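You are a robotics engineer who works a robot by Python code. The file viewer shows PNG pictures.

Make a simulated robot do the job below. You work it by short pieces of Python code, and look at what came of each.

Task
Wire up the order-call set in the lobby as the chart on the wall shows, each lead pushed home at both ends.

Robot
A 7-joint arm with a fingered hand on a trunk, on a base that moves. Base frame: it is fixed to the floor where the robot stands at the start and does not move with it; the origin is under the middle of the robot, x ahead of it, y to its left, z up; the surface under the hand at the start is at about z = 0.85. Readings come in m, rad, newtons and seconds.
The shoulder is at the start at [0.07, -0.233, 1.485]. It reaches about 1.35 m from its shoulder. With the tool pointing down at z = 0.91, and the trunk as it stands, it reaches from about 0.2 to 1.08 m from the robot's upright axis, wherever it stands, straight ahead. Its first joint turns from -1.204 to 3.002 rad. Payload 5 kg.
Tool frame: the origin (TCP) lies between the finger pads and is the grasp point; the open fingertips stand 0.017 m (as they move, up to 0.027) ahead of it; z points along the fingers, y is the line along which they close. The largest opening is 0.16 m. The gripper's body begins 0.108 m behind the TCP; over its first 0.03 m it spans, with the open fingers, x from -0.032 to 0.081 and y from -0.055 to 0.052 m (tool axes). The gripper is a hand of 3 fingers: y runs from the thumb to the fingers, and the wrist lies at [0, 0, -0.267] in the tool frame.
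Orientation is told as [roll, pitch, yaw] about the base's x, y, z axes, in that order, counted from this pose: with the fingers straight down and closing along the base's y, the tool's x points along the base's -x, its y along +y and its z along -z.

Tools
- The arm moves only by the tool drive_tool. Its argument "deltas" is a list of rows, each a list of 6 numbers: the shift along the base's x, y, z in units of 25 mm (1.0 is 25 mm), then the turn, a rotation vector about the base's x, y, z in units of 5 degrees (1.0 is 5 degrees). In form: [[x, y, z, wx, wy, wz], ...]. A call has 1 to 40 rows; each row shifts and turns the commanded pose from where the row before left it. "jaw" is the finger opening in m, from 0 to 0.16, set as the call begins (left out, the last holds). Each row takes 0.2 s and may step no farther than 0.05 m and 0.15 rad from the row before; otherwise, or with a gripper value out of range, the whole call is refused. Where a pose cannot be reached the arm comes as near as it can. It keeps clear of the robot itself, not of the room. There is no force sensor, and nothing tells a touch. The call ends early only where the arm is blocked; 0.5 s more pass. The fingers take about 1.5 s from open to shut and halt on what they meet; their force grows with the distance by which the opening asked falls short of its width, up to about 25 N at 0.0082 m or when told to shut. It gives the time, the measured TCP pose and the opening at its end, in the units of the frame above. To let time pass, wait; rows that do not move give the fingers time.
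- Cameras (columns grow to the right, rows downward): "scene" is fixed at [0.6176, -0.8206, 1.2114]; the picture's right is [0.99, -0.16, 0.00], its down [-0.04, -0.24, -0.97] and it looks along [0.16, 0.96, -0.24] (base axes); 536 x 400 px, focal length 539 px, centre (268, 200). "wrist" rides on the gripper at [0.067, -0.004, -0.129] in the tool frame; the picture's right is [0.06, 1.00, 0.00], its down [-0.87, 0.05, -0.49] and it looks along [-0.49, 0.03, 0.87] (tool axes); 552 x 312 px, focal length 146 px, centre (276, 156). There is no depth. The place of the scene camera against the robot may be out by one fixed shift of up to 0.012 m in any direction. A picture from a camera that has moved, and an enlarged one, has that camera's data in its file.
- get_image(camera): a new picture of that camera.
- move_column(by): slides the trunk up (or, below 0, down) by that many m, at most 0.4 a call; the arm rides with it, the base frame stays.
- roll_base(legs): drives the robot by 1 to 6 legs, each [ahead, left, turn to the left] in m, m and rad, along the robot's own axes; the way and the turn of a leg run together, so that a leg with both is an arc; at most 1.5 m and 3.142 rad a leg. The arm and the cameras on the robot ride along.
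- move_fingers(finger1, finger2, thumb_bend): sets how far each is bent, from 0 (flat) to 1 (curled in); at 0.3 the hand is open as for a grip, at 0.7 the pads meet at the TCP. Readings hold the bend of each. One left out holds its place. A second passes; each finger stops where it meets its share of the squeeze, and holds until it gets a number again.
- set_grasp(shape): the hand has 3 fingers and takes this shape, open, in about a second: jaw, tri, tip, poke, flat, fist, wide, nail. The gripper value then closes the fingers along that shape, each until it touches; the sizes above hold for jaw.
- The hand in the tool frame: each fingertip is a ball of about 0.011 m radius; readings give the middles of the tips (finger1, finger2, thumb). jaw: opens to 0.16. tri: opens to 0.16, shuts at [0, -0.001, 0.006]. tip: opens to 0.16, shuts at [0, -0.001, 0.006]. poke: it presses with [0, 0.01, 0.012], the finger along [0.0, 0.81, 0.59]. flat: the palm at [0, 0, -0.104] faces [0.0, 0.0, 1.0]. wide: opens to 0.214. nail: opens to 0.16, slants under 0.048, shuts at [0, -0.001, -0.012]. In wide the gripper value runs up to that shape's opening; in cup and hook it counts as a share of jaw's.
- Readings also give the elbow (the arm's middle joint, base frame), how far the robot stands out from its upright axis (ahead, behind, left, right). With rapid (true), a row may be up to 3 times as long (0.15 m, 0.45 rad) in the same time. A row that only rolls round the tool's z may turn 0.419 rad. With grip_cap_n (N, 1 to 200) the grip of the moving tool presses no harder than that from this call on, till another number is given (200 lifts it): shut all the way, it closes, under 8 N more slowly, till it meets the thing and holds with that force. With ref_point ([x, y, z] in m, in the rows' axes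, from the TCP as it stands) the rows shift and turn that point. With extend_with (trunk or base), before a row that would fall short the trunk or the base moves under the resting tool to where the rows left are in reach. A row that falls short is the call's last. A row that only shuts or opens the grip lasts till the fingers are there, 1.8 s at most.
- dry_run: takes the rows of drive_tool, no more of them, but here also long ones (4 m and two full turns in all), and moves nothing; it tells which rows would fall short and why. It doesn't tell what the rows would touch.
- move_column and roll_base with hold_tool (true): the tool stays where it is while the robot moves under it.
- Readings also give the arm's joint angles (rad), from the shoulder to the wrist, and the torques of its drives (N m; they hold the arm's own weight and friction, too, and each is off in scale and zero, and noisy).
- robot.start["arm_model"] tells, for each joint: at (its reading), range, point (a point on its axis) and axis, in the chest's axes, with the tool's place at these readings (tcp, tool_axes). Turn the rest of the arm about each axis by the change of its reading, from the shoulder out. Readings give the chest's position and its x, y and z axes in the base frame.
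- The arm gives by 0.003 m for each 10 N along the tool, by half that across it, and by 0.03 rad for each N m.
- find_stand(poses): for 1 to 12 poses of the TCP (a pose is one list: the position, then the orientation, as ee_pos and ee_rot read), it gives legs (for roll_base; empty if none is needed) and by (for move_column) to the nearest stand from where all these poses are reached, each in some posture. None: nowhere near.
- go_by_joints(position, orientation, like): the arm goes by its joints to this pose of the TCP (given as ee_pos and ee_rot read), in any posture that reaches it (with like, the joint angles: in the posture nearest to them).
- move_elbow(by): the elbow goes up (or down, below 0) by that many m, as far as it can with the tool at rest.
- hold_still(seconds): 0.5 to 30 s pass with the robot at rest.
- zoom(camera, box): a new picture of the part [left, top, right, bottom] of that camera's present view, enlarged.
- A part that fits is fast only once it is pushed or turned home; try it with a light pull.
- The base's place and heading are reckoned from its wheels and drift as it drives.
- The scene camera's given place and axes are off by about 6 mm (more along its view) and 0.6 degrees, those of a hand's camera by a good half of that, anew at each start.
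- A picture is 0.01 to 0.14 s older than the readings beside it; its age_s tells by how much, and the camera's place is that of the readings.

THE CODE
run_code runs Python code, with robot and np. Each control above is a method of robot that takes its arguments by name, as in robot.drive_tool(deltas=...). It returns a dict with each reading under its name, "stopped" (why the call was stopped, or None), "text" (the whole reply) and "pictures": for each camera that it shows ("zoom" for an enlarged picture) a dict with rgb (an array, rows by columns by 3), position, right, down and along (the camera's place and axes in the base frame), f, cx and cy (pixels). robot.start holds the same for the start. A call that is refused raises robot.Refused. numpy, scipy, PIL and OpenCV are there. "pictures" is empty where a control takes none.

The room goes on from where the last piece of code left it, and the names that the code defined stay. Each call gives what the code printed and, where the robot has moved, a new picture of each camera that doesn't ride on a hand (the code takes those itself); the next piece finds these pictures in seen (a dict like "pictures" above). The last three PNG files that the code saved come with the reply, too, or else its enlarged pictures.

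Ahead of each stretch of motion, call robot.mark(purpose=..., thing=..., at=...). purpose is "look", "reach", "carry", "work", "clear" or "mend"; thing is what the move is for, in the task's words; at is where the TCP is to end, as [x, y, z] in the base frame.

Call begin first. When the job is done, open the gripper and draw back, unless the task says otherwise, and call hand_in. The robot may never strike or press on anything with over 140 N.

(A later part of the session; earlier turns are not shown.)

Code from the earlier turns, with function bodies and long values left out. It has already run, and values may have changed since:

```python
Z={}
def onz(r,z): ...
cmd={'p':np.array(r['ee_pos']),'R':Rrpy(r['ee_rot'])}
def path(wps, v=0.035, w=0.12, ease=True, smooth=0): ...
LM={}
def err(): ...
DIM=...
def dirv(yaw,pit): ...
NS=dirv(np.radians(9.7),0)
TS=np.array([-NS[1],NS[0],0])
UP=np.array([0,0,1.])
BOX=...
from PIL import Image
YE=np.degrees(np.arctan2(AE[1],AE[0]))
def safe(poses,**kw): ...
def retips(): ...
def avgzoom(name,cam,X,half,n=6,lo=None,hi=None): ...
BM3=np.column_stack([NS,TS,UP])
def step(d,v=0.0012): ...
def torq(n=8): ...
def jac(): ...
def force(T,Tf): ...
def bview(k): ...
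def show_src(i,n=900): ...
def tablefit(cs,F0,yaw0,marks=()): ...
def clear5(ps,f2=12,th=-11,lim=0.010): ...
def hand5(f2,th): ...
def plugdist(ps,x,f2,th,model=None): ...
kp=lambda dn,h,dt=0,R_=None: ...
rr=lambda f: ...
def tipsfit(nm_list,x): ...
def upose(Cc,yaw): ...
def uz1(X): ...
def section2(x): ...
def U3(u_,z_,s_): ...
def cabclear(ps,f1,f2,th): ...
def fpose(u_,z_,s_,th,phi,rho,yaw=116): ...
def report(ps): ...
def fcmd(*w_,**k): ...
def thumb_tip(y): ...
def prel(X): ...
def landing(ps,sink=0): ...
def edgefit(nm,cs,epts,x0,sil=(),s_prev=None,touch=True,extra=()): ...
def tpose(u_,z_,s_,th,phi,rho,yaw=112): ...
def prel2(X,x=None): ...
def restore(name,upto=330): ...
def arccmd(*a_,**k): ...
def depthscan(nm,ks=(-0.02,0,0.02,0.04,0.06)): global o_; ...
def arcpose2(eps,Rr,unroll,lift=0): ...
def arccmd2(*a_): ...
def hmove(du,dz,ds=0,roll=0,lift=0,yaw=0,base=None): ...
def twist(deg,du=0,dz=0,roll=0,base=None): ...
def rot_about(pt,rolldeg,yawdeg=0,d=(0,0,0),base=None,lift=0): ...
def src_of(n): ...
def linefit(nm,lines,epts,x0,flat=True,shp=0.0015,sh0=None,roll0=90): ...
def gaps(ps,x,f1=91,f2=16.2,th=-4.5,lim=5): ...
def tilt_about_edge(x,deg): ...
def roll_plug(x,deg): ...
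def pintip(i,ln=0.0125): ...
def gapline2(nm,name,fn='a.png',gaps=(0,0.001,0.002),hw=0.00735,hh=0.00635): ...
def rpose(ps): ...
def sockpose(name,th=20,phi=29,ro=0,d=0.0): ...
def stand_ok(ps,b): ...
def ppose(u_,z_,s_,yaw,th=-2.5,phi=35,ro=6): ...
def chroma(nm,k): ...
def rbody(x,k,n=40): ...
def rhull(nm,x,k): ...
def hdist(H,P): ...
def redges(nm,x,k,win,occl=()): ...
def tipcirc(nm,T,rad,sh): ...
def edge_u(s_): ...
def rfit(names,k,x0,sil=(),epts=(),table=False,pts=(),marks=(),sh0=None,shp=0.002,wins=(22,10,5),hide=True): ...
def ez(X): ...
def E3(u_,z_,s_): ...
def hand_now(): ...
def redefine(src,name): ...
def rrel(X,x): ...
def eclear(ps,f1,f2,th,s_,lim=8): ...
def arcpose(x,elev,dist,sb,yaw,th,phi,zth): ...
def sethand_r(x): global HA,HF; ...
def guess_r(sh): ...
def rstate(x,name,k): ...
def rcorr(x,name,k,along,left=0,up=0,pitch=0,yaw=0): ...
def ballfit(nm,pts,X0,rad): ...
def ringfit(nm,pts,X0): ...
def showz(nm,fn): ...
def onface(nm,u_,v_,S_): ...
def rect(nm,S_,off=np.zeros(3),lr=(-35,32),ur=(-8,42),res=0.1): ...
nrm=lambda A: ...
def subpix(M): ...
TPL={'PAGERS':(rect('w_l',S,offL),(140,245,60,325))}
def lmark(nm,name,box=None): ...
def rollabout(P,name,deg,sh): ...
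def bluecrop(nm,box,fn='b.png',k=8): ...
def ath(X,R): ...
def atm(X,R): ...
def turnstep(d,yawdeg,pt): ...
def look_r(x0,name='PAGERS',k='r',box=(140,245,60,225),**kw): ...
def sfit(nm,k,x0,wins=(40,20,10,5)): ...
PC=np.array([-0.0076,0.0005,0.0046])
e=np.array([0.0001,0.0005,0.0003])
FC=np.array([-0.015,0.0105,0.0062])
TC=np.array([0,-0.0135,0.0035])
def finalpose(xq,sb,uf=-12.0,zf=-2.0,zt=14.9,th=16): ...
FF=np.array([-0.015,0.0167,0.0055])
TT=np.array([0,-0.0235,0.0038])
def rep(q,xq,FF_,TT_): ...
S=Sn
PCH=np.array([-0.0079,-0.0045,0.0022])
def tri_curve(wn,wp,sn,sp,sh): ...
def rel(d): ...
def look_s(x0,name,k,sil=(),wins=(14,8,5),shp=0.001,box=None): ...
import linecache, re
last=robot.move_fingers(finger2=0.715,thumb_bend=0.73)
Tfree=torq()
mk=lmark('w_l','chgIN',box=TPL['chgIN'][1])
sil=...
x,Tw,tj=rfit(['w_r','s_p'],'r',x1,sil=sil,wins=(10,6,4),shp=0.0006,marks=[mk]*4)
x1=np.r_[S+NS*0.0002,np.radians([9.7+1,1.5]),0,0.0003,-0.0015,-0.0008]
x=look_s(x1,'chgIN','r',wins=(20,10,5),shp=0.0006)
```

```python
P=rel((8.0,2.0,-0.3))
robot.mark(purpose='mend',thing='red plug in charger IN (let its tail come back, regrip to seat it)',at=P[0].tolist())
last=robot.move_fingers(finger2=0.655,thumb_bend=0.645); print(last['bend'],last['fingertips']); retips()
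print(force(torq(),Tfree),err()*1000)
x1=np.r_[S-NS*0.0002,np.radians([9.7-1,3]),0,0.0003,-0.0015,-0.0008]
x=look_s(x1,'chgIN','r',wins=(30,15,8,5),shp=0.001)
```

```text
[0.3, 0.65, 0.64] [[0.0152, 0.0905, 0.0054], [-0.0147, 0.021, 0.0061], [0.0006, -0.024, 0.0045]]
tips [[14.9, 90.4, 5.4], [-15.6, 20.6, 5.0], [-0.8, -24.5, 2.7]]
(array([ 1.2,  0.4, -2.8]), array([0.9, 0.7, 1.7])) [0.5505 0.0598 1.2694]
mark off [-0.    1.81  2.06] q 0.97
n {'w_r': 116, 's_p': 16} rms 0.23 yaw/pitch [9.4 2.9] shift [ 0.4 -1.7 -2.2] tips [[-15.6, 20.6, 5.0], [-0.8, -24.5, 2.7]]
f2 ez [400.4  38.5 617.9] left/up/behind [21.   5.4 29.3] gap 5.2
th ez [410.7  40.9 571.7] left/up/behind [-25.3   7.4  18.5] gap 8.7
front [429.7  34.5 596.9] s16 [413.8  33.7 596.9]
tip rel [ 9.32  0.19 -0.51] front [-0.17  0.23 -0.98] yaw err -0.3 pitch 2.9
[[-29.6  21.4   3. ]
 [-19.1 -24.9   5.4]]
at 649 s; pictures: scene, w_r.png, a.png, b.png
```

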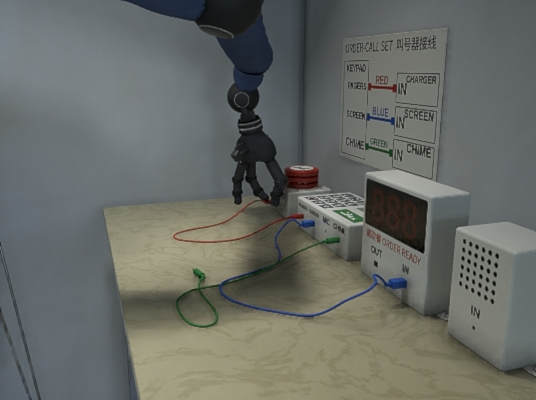

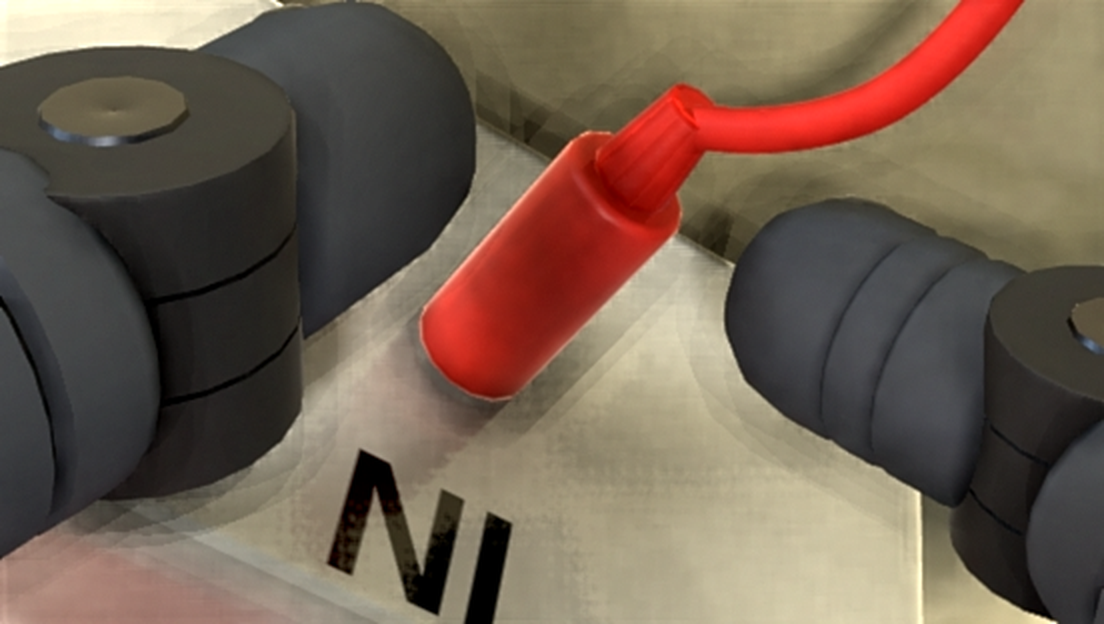

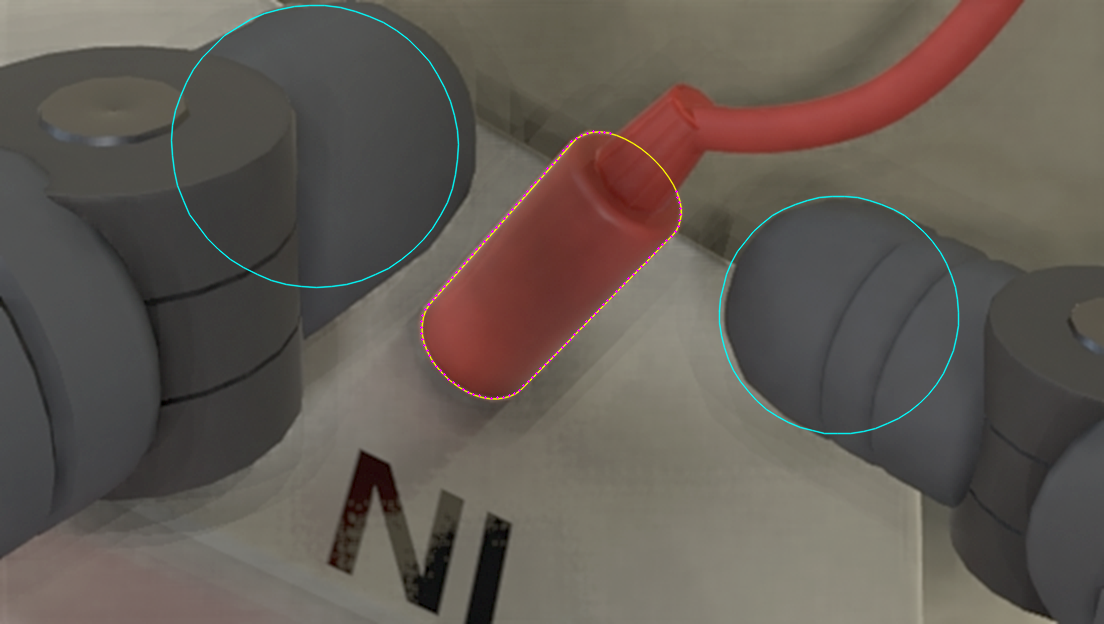

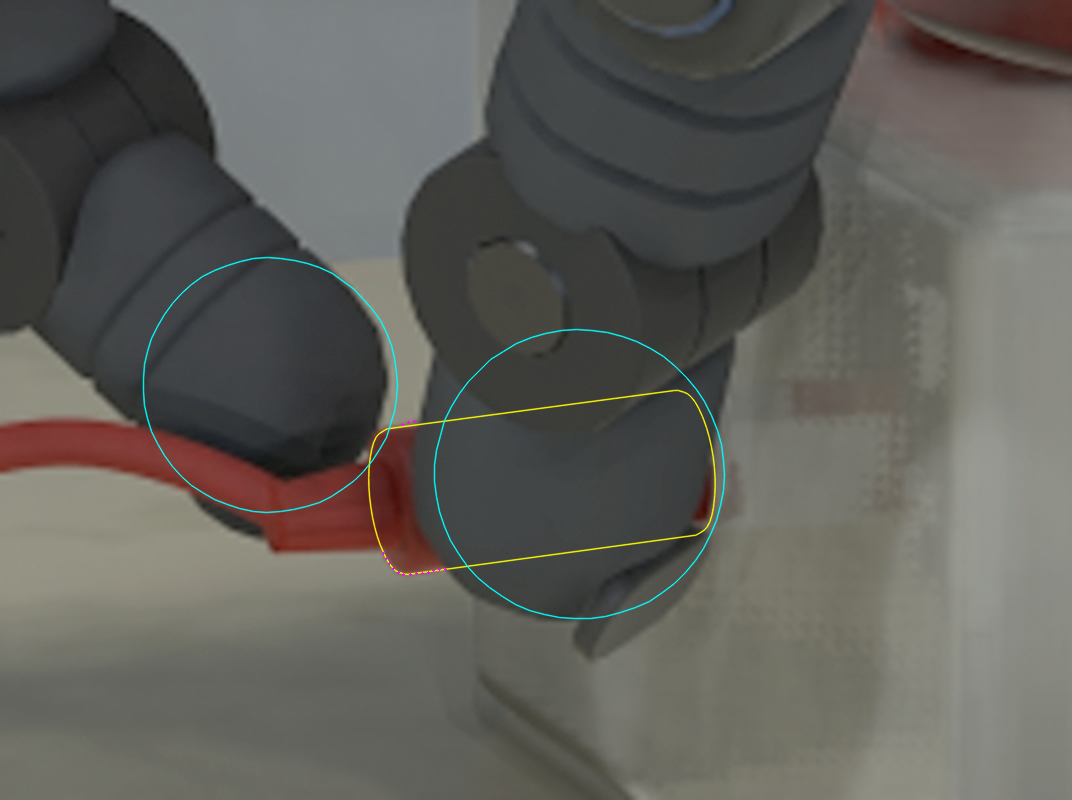

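```python
P=step((-3.3,0.2,-6.8))
robot.mark(purpose='reach',thing='red plug in charger IN (by its rear rim)',at=P[0].tolist())
safe(path([P],v=0.003))
last=robot.move_fingers(finger2=0.712,thumb_bend=0.712); print(last['bend'],last['fingertips']); retips()
J=jac(); Tfree=torq()
x=look_s(x,'chgIN','r',wins=(12,8,5),shp=0.0008)
```

```text
err mm [-0.7  0.2  1.9] deg [-0.32 -0.02  0.12]
[0.3, 0.7, 0.7] [[0.0152, 0.0905, 0.0054], [-0.0155, 0.0117, 0.0055], [0.0, -0.0097, 0.0042]]
tips [[14.7, 90.5, 5.2], [-15.6, 10.7, 4.7], [-0.8, -9.5, 2.6]]
mark off [-0.   -0.48  1.65] q 1.00
n {'w_r': 38, 's_p': 67} rms 0.35 yaw/pitch [7.7 4.5] shift [ 0.2  0.6 -1.9] tips [[-15.6, 10.7, 4.7], [-0.8, -9.5, 2.6]]
f2 ez [401.6  31.9 609.7] left/up/behind [12.  -0.9 28.7] gap -4.4
th ez [399.1  32.  584.8] left/up/behind [-13.   -0.6  30.1] gap -4.6
front [429.6  35.  596.8] s16 [413.7  33.8 597.3]
tip rel [ 9.15 -0.18  0.31] front [-0.31  0.15 -0.43] yaw err -2.0 pitch 4.5
[[-28.4  13.2  -3.6]
 [-30.7 -11.8  -3.4]]
at 652 s; pictures: scene, w_r.png, a.png, b.png
```

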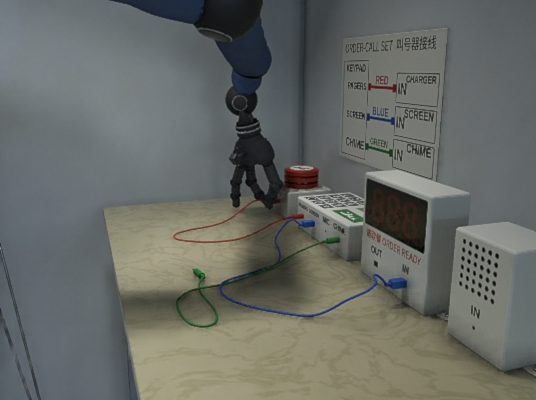

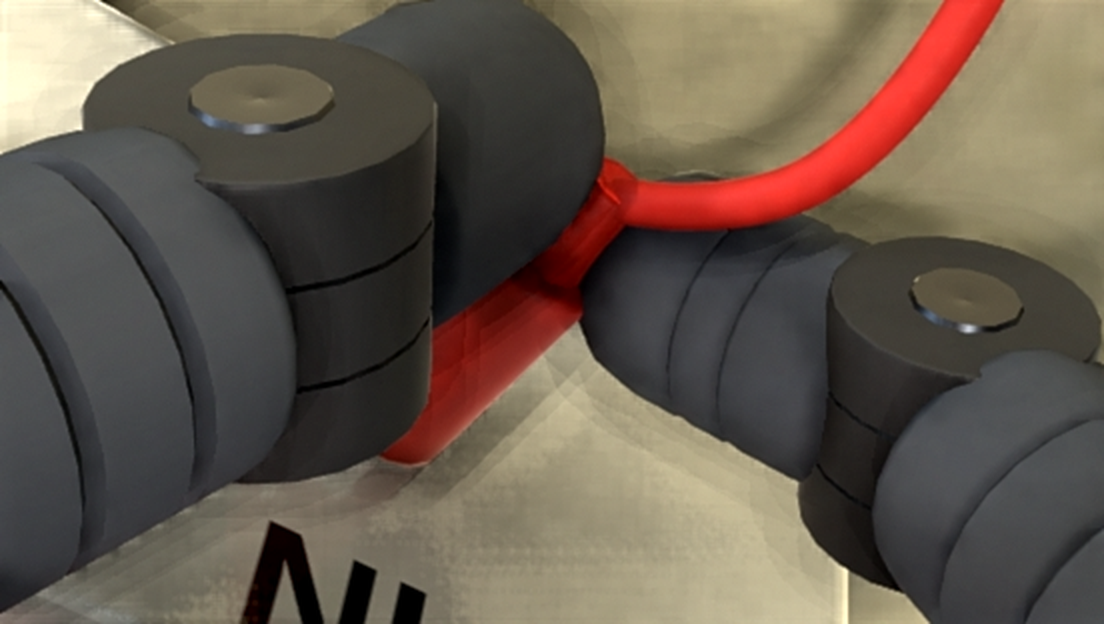

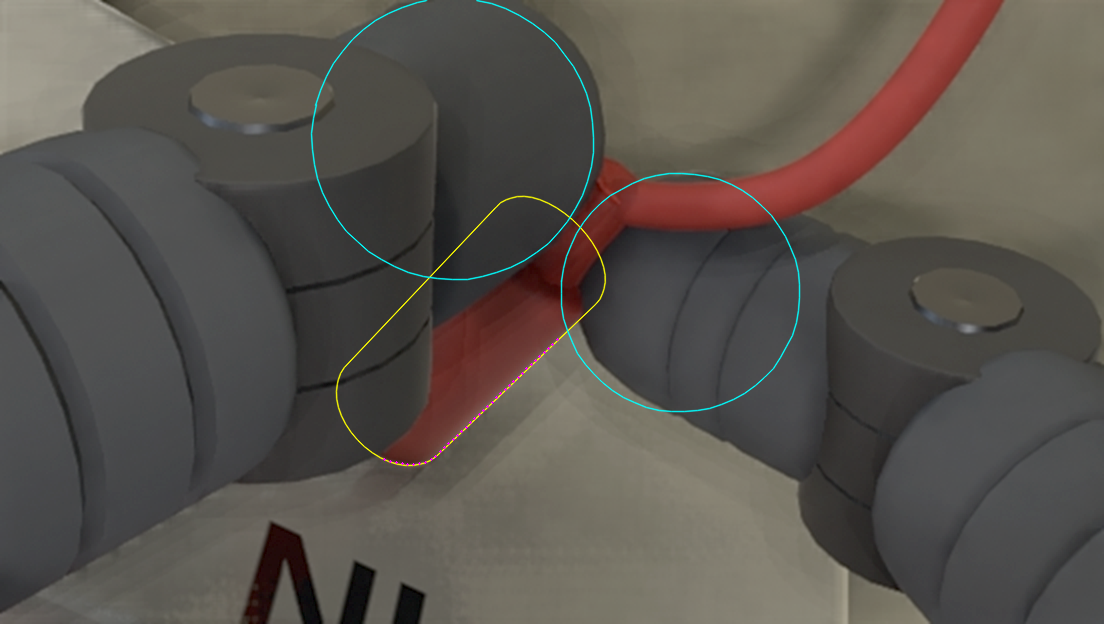

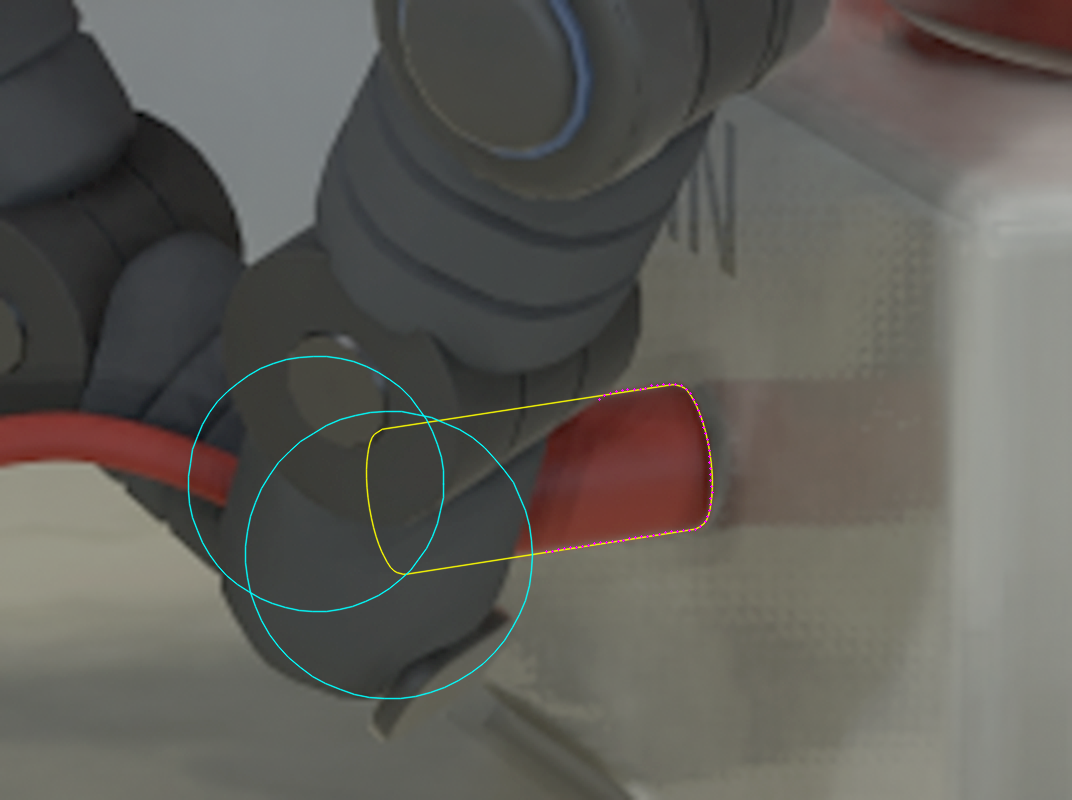

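```python
Pb=(cmd['p'].copy(),cmd['R'].copy())
robot.mark(purpose='work',thing='red plug, pushed home in charger IN',at=rel((5.5,0,2.6))[0].tolist())
safe([rel((0.5,-0.3,1.8)),rel((2.5,-0.2,2.6)),rel((5.0,0.2,2.6))]); retips(); print(last['bend'],force(torq(),Tfree))
x1=np.r_[S+NS*0.0006,np.radians([9.7+1,1.0]),0,0.0003,-0.0005,-0.0012]
x=look_s(x1,'chgIN','r',wins=(16,8,5),shp=0.0008)
```

```text
err mm [-3.8 -1.2  0.8] deg [-0.35  0.18  0.32]
tips [[14.8, 90.5, 5.2], [-15.6, 10.6, 4.8], [-0.8, -13.5, 1.6]]
[0.3, 0.69, 0.71] (array([11.2,  2.1, -1.4]), array([0.9, 0.7, 1.7]))
mark off [0.   1.22 2.06] q 0.98
n {'w_r': 40, 's_p': 61} rms 0.32 yaw/pitch [ 9.2 -0.8] shift [-0.1 -1.4 -1.8] tips [[-15.6, 10.6, 4.8], [-0.8, -13.5, 1.6]]
f2 ez [402.4  34.6 609.9] left/up/behind [13.  -1.3 28.1] gap -3.4
th ez [401.8  36.1 581.5] left/up/behind [-15.4   0.2  28.3] gap -2.2
front [430.4  35.5 596.7] s16 [414.4  35.8 596.8]
tip rel [ 9.97 -0.   -0.07] front [0.47 0.08 0.06] yaw err -0.5 pitch -0.8
[[-27.6  13.3  -0.9]
 [-28.  -15.1   0.7]]
at 653 s; pictures: scene, w_r.png, a.png, b.png
```

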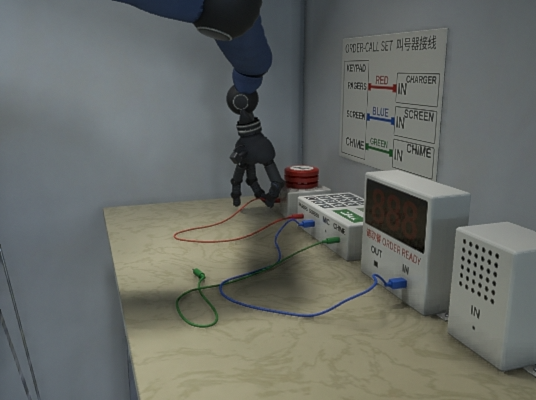

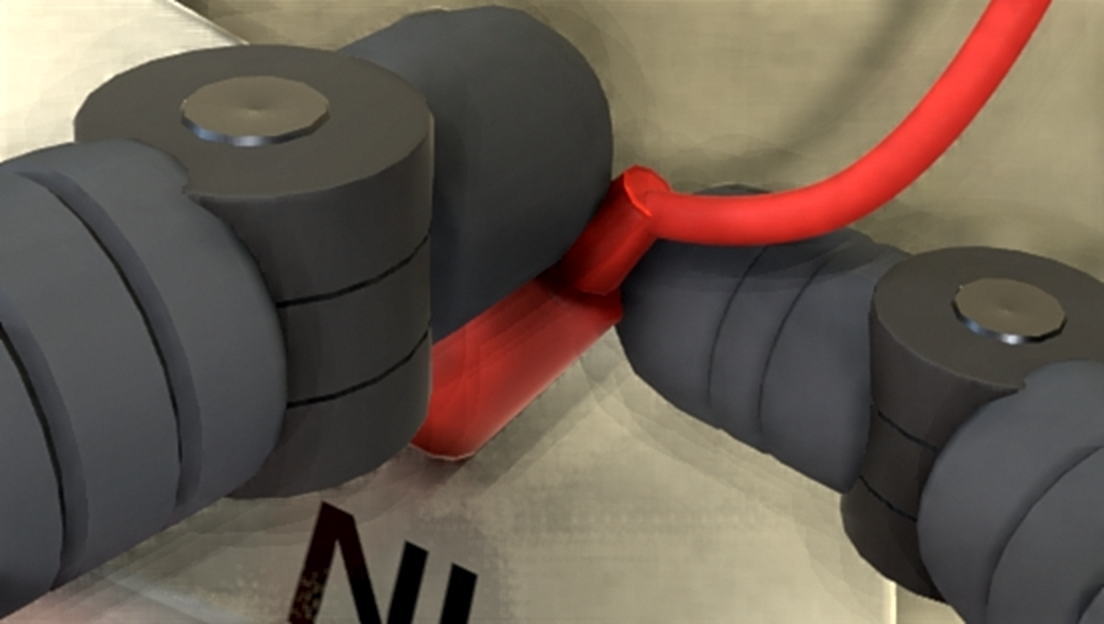

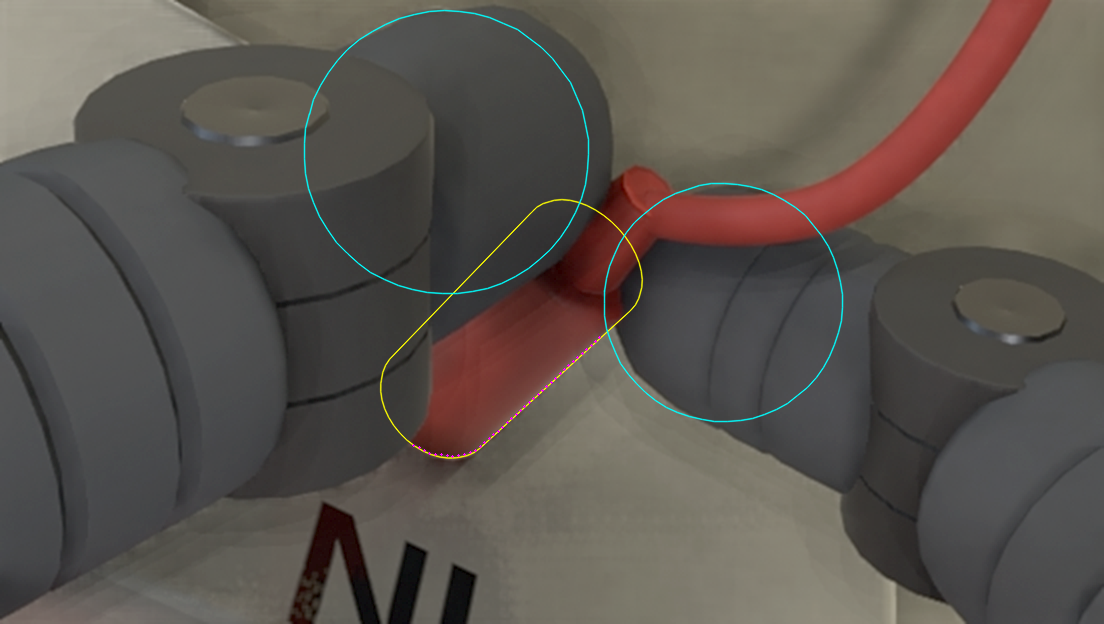

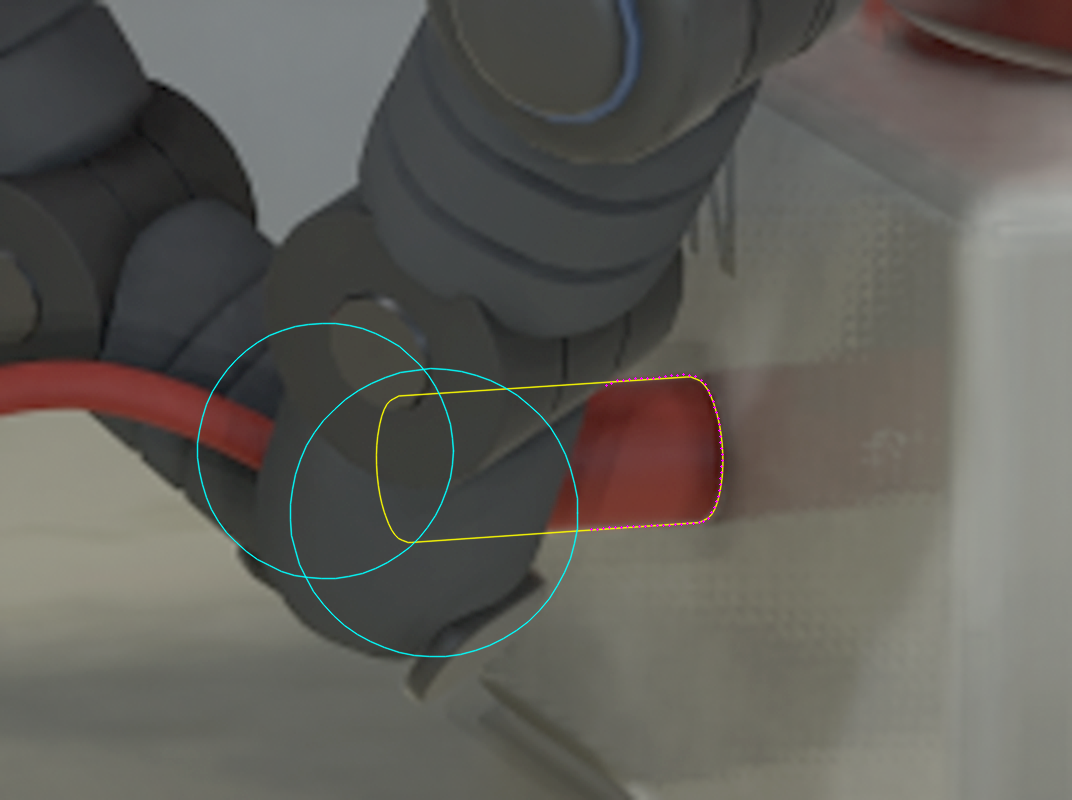

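```python
safe([rel((7.5,0.4,2.4))]); retips(); print(last['bend'],force(torq(),Tfree))
avgzoom('sg1','scene',S-NS*0.004,10,6)
robot.mark(purpose='work',thing='red plug in charger IN (light pull)',at=rel((-3,0,2.2))[0].tolist())
safe([rel((4,0.3,2.3)),rel((0,0.1,2.2)),rel((-3,0,2.2))]); retips(); print(last['bend'],force(torq(),Tfree))
avgzoom('sg2','scene',S-NS*0.004,10,6)
x=look_s(x,'chgIN','r',wins=(12,8,5),shp=0.0008)
A=Image.open('sg1.png'); B=Image.open('sg2.png'); C_=Image.new('RGB',(A.width*2,A.height)); C_.paste(A,(0,0)); C_.paste(B,(A.width,0)); C_.resize((C_.width*2//3,C_.height*2//3)).save('cmp.png')
```

```text
err mm [-1.5  1.5  0.2] deg [-0.27  0.1   0.32]
tips [[14.9, 90.4, 5.3], [-15.6, 7.5, 3.8], [-0.7, -17.5, 3.6]]
[0.3, 0.71, 0.68] (array([ 2.4, -2.4, -3.1]), array([0.9, 0.7, 1.7]))
err mm [-0.   1.4  0.9] deg [-0.24 -0.19  0.28]
tips [[14.7, 90.4, 5.2], [-15.6, 5.5, 2.8], [-0.8, -17.5, 4.6]]
[0.3, 0.72, 0.68] (array([-2.2, -1.6, -0.8]), array([0.9, 0.7, 1.7]))
mark off [-0.    0.92  1.89] q 0.99
n {'w_r': 18, 's_p': 61} rms 0.49 yaw/pitch [12.5  1.4] shift [-0.2 -1.1 -1.5] tips [[-15.6, 5.5, 2.8], [-0.8, -17.5, 4.6]]
f2 ez [400.5  37.4 606. ] left/up/behind [10.6  2.9 29.6] gap -5.5
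th ez [400.4  34.1 578.8] left/up/behind [-16.6  -0.4  30.9] gap -1.0
front [430.6  35.2 596.9] s16 [414.6  34.8 596.1]
tip rel [10.15  0.73 -0.01] front [ 0.66  0.27 -0.24] yaw err 2.8 pitch 1.4
[[-29.5   9.4   2. ]
 [-29.3 -17.8  -1.4]]
at 655 s; pictures: scene, a.png, b.png, cmp.png
```

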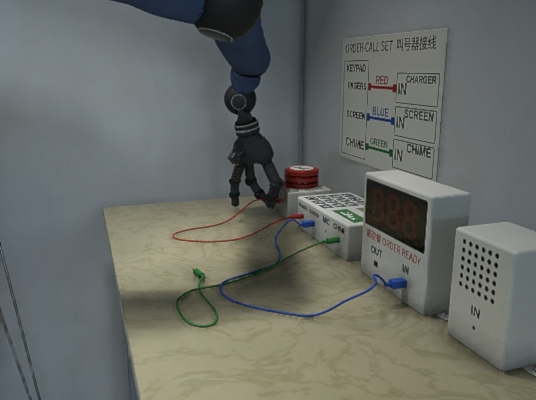

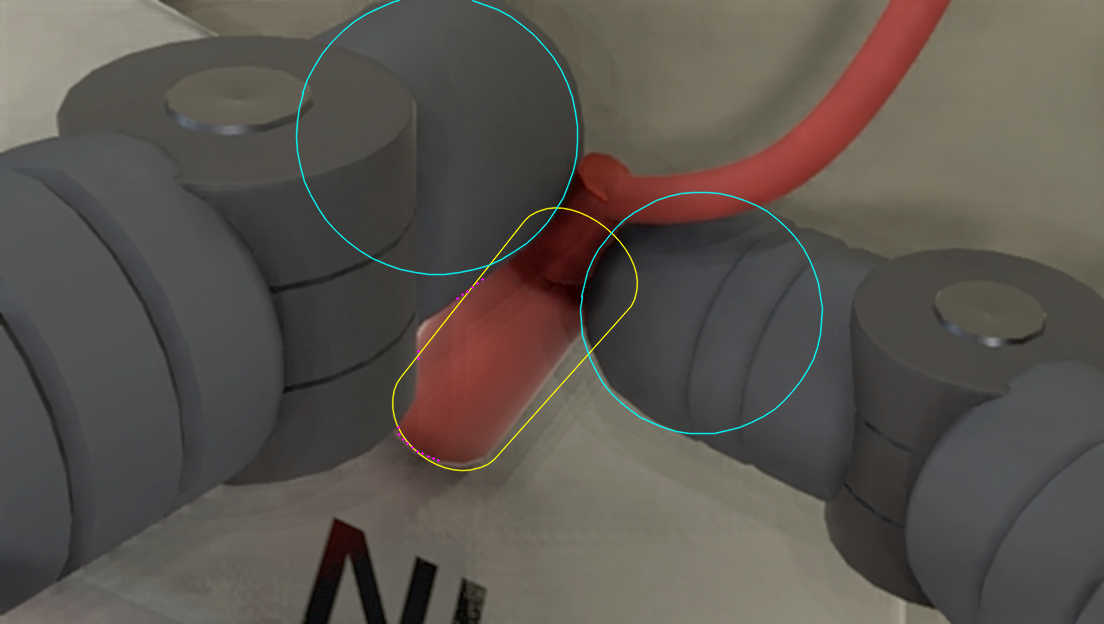

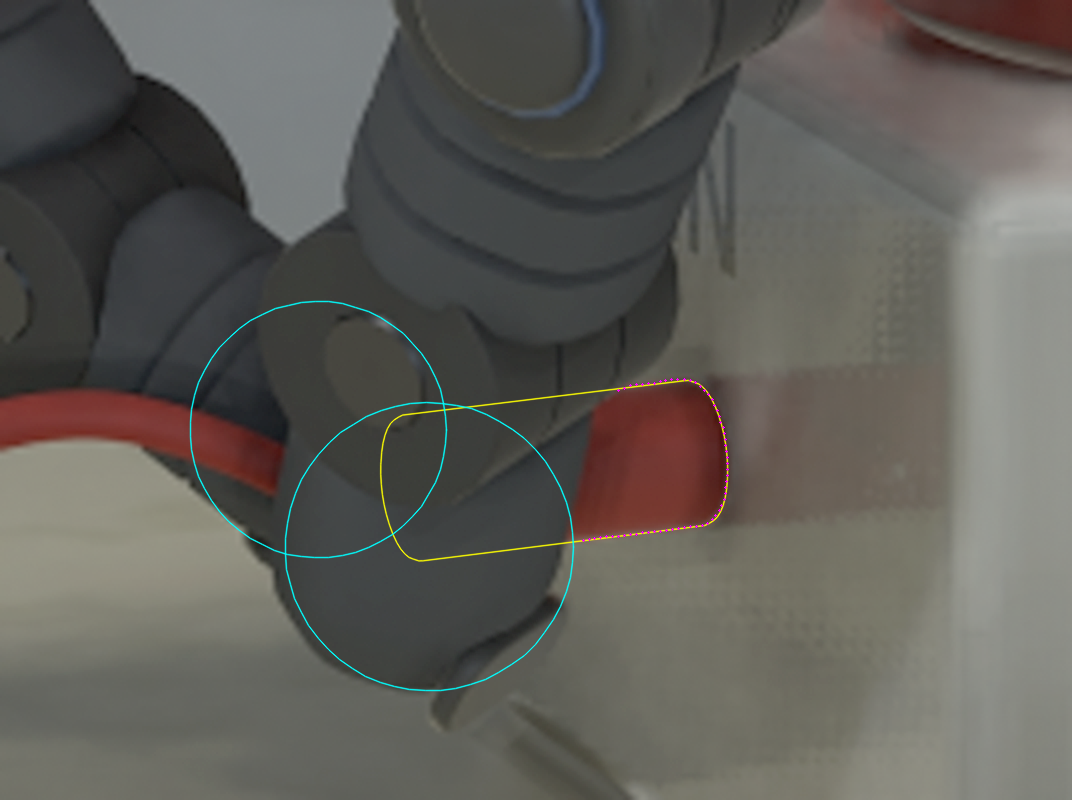

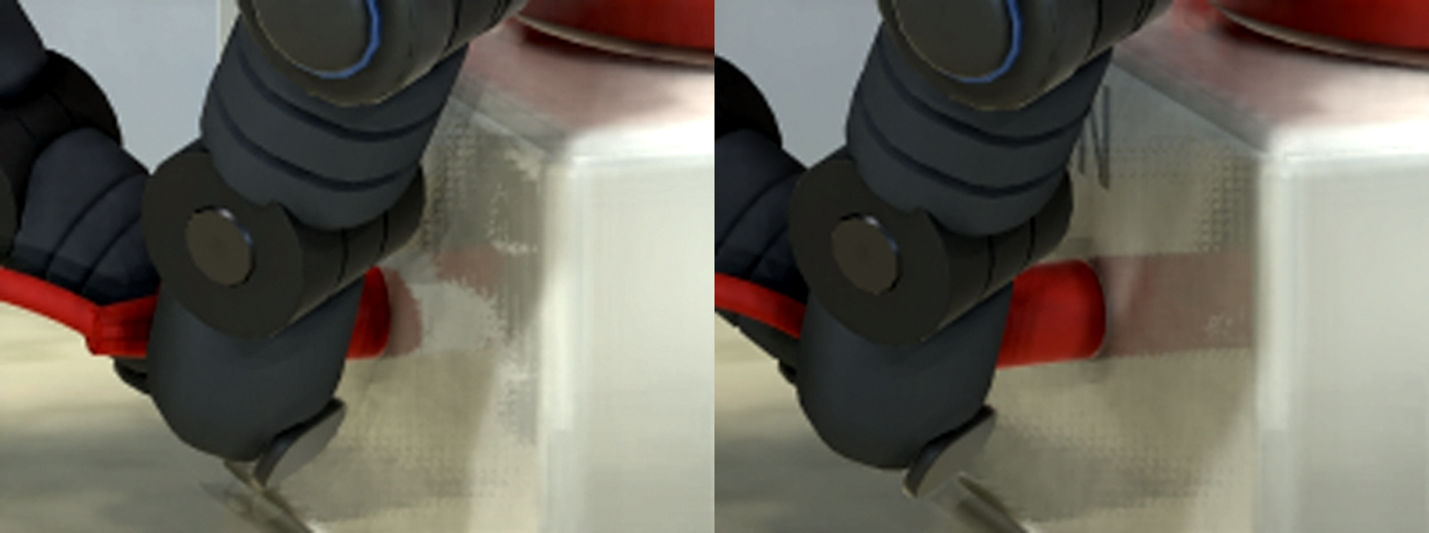

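```python
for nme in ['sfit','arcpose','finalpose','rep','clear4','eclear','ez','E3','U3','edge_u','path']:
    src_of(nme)
print(DIM, e, PC, PCH, FF, TT, FC, TC, YE)
avgzoom('s_g','scene',np.array([0.641,0.108,0.856]),22,6)
avgzoom('s_all','scene',np.array([0.74,0.0,0.856]),130,4)
```

```text
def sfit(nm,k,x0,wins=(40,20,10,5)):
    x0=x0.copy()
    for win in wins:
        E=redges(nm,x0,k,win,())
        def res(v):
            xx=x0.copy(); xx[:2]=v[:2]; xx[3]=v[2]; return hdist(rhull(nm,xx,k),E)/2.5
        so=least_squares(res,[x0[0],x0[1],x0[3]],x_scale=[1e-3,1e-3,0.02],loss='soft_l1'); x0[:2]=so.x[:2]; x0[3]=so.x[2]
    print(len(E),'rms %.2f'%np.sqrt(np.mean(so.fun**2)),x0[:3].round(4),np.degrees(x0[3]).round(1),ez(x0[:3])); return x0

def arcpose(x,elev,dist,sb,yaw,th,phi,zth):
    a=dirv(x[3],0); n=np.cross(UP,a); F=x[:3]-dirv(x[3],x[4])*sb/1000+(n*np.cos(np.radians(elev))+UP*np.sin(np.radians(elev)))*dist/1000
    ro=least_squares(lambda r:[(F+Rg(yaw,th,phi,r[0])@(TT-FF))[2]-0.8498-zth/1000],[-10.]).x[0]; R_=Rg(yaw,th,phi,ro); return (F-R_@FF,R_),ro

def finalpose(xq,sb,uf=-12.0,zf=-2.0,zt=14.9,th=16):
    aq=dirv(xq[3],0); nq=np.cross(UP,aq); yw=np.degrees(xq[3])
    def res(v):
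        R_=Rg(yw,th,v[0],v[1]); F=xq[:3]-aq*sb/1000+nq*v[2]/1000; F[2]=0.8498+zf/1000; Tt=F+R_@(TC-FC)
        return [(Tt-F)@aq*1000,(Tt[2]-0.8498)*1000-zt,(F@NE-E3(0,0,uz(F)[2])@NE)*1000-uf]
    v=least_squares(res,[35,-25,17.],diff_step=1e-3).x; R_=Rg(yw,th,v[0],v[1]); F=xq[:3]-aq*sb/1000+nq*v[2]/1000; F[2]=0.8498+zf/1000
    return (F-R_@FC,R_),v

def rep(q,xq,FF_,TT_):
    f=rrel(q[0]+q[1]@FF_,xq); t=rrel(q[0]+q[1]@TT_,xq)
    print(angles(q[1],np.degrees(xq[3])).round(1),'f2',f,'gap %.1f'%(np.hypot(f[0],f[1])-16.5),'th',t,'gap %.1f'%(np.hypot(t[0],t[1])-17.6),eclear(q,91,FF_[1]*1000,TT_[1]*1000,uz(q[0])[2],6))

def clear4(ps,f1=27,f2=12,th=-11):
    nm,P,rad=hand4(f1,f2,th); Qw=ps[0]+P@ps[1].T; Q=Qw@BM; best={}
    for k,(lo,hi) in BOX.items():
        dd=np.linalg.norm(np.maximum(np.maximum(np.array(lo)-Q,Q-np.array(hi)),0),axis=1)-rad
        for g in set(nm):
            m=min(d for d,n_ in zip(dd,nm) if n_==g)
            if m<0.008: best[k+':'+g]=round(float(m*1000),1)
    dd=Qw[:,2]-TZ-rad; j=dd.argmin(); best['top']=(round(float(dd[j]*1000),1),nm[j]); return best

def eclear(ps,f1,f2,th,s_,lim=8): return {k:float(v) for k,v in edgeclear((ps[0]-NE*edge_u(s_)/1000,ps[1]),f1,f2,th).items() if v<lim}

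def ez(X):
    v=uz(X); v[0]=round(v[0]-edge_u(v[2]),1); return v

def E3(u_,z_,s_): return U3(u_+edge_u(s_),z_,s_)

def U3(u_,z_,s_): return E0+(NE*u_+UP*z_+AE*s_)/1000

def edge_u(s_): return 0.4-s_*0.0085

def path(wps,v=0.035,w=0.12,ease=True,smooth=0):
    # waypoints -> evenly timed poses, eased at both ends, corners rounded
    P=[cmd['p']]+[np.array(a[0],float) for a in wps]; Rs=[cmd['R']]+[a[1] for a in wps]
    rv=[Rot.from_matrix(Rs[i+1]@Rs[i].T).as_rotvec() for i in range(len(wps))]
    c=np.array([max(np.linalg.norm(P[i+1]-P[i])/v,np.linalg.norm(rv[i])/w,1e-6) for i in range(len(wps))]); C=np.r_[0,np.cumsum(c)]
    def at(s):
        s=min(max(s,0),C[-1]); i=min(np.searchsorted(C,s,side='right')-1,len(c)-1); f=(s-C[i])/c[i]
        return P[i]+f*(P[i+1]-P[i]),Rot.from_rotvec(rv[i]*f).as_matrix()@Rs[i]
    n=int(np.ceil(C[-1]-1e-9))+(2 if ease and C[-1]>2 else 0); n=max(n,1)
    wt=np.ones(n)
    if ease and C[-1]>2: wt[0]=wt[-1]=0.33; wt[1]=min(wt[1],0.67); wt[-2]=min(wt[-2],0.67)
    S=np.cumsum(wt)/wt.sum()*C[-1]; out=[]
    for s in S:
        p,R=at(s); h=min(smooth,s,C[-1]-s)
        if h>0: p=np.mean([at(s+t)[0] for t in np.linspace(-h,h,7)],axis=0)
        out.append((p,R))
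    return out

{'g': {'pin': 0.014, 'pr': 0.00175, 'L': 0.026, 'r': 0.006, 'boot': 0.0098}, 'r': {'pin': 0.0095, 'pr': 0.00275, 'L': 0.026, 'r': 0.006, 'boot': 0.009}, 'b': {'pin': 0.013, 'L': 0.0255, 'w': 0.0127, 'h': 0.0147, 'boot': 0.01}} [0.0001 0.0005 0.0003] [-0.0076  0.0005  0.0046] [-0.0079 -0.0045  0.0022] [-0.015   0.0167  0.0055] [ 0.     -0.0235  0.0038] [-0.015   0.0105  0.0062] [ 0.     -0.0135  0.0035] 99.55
at 655 s; pictures: s_g.png, s_all.png
```

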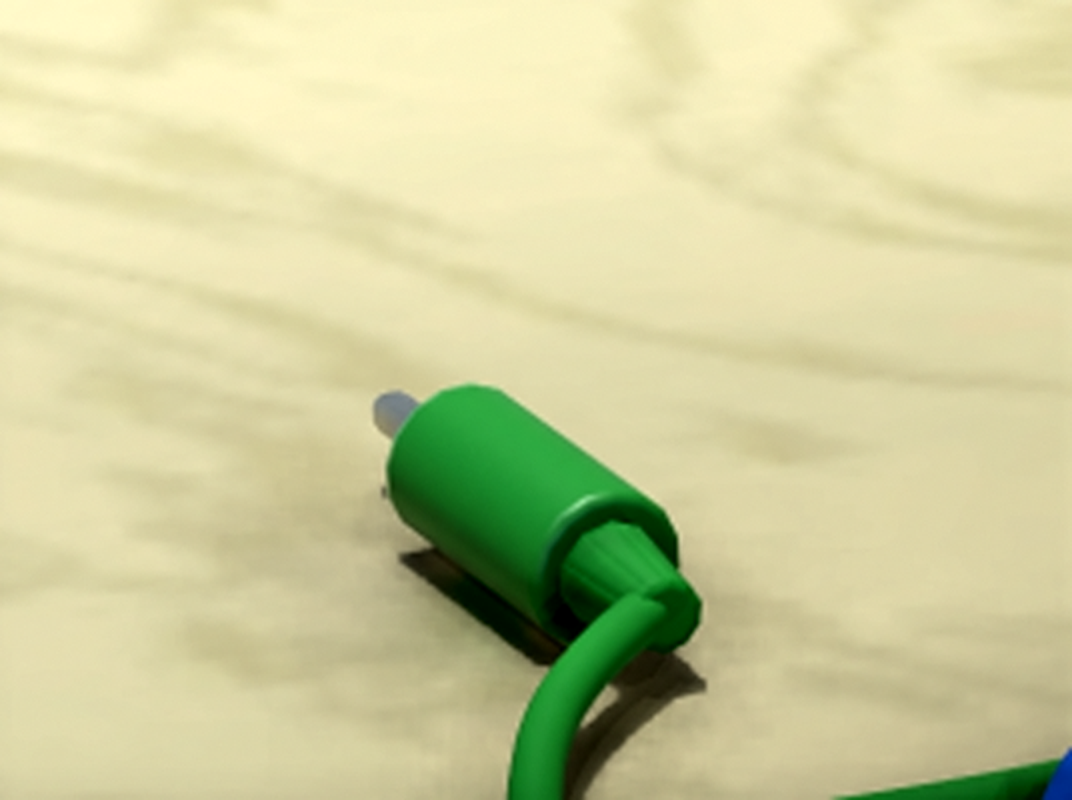

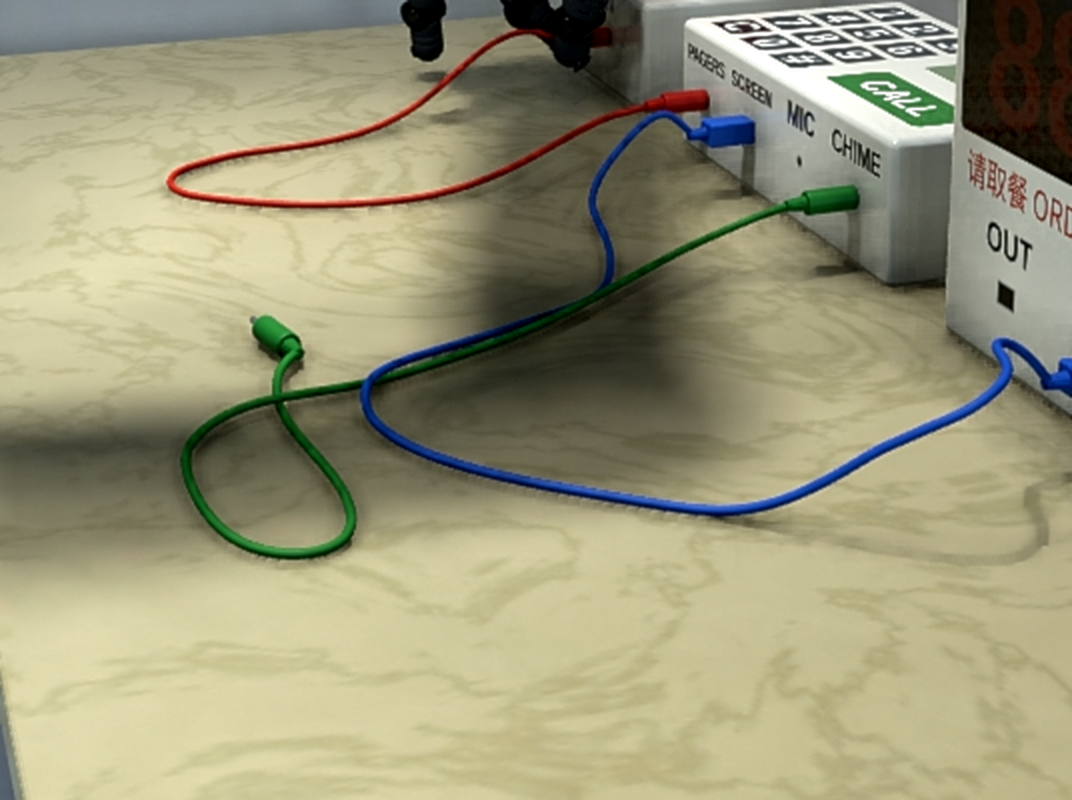

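```python
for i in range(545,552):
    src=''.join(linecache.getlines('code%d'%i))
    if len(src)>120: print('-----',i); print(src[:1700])
xg=sfit('s_g','g',np.r_[0.633,0.121,0.8559,np.radians(120),0,0,0,0,0])
print('s16',ez(xg[:3]-dirv(xg[3],0)*0.016))
G=[(298,352),(283,367),(277,390),(283,412),(310,445),(340,485),(352,520),(335,545),(290,555),(240,540),(200,500),(187,460),(205,428),(245,406),(278,398),(360,384),(450,357),(540,320),(600,290)]
Bc=[(607,283),(560,308),(470,337),(400,362),(368,385),(370,415),(420,452),(520,482),(620,500),(720,512),(780,500)]
for nm_,Ls in (('g',G),('b',Bc)):
    Pw=np.array([onz(Z['s_all'],u,v,0.852) for u,v in Ls]); print(nm_,np.round(Pw[:,:2],3).tolist(),'len',np.linalg.norm(np.diff(Pw,axis=0),axis=1).sum())
print({k:np.round(v,4).tolist() for k,v in LM.items()}); print(BOX)
```

```text
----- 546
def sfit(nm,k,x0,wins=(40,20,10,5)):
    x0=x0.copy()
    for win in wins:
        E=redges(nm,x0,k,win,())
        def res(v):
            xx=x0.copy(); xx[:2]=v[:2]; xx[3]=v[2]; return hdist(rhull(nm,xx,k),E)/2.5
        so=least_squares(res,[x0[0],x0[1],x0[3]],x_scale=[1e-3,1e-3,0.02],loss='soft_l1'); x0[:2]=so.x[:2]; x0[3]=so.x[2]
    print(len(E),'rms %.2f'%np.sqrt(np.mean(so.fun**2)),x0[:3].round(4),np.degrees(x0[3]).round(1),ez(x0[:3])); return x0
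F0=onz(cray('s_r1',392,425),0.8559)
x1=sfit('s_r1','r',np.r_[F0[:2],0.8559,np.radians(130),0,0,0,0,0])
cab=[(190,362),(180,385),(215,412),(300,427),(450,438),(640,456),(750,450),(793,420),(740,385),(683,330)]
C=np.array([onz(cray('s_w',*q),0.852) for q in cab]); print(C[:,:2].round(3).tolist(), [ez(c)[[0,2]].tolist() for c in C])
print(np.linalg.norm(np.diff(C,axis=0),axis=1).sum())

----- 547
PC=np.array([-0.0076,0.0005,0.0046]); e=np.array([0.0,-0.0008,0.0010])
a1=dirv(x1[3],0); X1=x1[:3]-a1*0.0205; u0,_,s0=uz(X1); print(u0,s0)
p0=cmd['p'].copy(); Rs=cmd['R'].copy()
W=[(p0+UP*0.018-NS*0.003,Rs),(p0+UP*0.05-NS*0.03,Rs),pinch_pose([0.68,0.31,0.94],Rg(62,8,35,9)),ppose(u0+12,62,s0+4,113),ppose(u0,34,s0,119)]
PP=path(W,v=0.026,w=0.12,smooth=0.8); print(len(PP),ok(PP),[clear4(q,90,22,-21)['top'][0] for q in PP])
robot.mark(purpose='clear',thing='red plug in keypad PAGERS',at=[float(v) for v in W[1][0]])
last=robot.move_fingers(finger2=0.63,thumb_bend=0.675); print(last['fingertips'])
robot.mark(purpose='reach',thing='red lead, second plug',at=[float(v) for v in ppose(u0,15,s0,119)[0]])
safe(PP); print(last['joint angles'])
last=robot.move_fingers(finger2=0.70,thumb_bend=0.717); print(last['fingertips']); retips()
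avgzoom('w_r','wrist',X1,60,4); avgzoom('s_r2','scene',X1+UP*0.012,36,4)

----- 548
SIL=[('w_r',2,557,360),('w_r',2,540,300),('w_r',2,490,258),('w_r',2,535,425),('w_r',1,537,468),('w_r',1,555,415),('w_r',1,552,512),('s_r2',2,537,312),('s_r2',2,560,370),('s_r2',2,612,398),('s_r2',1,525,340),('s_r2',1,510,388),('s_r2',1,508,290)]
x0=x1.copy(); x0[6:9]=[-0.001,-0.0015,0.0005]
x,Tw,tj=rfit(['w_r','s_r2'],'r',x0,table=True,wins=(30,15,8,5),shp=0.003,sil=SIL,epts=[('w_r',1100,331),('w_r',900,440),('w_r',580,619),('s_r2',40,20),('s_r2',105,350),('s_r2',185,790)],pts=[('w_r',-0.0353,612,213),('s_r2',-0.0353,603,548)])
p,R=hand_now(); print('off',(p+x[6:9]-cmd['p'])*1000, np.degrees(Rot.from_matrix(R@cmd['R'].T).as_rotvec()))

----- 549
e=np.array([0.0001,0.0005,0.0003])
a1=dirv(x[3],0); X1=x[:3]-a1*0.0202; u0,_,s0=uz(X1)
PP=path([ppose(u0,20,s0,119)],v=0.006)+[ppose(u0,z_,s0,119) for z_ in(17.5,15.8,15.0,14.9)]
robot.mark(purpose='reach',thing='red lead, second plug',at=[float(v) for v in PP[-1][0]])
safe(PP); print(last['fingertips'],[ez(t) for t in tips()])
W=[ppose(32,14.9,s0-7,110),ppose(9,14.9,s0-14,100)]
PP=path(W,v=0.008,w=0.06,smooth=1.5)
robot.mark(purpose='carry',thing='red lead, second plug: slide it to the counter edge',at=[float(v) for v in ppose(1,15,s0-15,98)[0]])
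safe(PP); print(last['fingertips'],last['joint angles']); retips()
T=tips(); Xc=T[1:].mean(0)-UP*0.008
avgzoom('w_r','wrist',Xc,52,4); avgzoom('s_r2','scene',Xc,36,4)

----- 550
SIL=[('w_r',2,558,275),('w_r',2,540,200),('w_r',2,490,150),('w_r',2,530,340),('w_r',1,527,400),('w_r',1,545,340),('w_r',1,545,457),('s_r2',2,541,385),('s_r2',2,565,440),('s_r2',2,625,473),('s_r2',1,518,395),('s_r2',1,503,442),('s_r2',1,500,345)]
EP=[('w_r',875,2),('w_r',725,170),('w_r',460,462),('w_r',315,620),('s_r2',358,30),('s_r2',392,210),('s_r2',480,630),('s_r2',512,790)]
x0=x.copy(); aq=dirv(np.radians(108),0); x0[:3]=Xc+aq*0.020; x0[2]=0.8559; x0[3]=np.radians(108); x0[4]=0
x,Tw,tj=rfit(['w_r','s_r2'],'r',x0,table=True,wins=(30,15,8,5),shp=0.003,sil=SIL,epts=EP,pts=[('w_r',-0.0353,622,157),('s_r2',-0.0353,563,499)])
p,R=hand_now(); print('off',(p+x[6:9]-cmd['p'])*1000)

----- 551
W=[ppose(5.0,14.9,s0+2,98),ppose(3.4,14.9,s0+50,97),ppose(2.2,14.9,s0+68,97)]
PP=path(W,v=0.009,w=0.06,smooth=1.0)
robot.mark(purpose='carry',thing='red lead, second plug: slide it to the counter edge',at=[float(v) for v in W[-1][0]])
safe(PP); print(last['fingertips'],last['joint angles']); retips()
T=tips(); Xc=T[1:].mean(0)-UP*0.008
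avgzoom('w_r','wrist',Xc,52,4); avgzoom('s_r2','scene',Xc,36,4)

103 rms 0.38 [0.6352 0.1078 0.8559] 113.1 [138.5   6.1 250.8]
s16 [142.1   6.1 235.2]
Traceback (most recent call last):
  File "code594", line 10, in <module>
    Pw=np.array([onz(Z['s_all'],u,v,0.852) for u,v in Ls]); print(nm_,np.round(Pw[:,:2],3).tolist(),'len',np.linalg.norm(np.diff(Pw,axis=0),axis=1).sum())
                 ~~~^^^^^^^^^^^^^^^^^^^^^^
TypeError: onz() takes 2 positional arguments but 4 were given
at 655 s; pictures: none, as the robot has not moved
```

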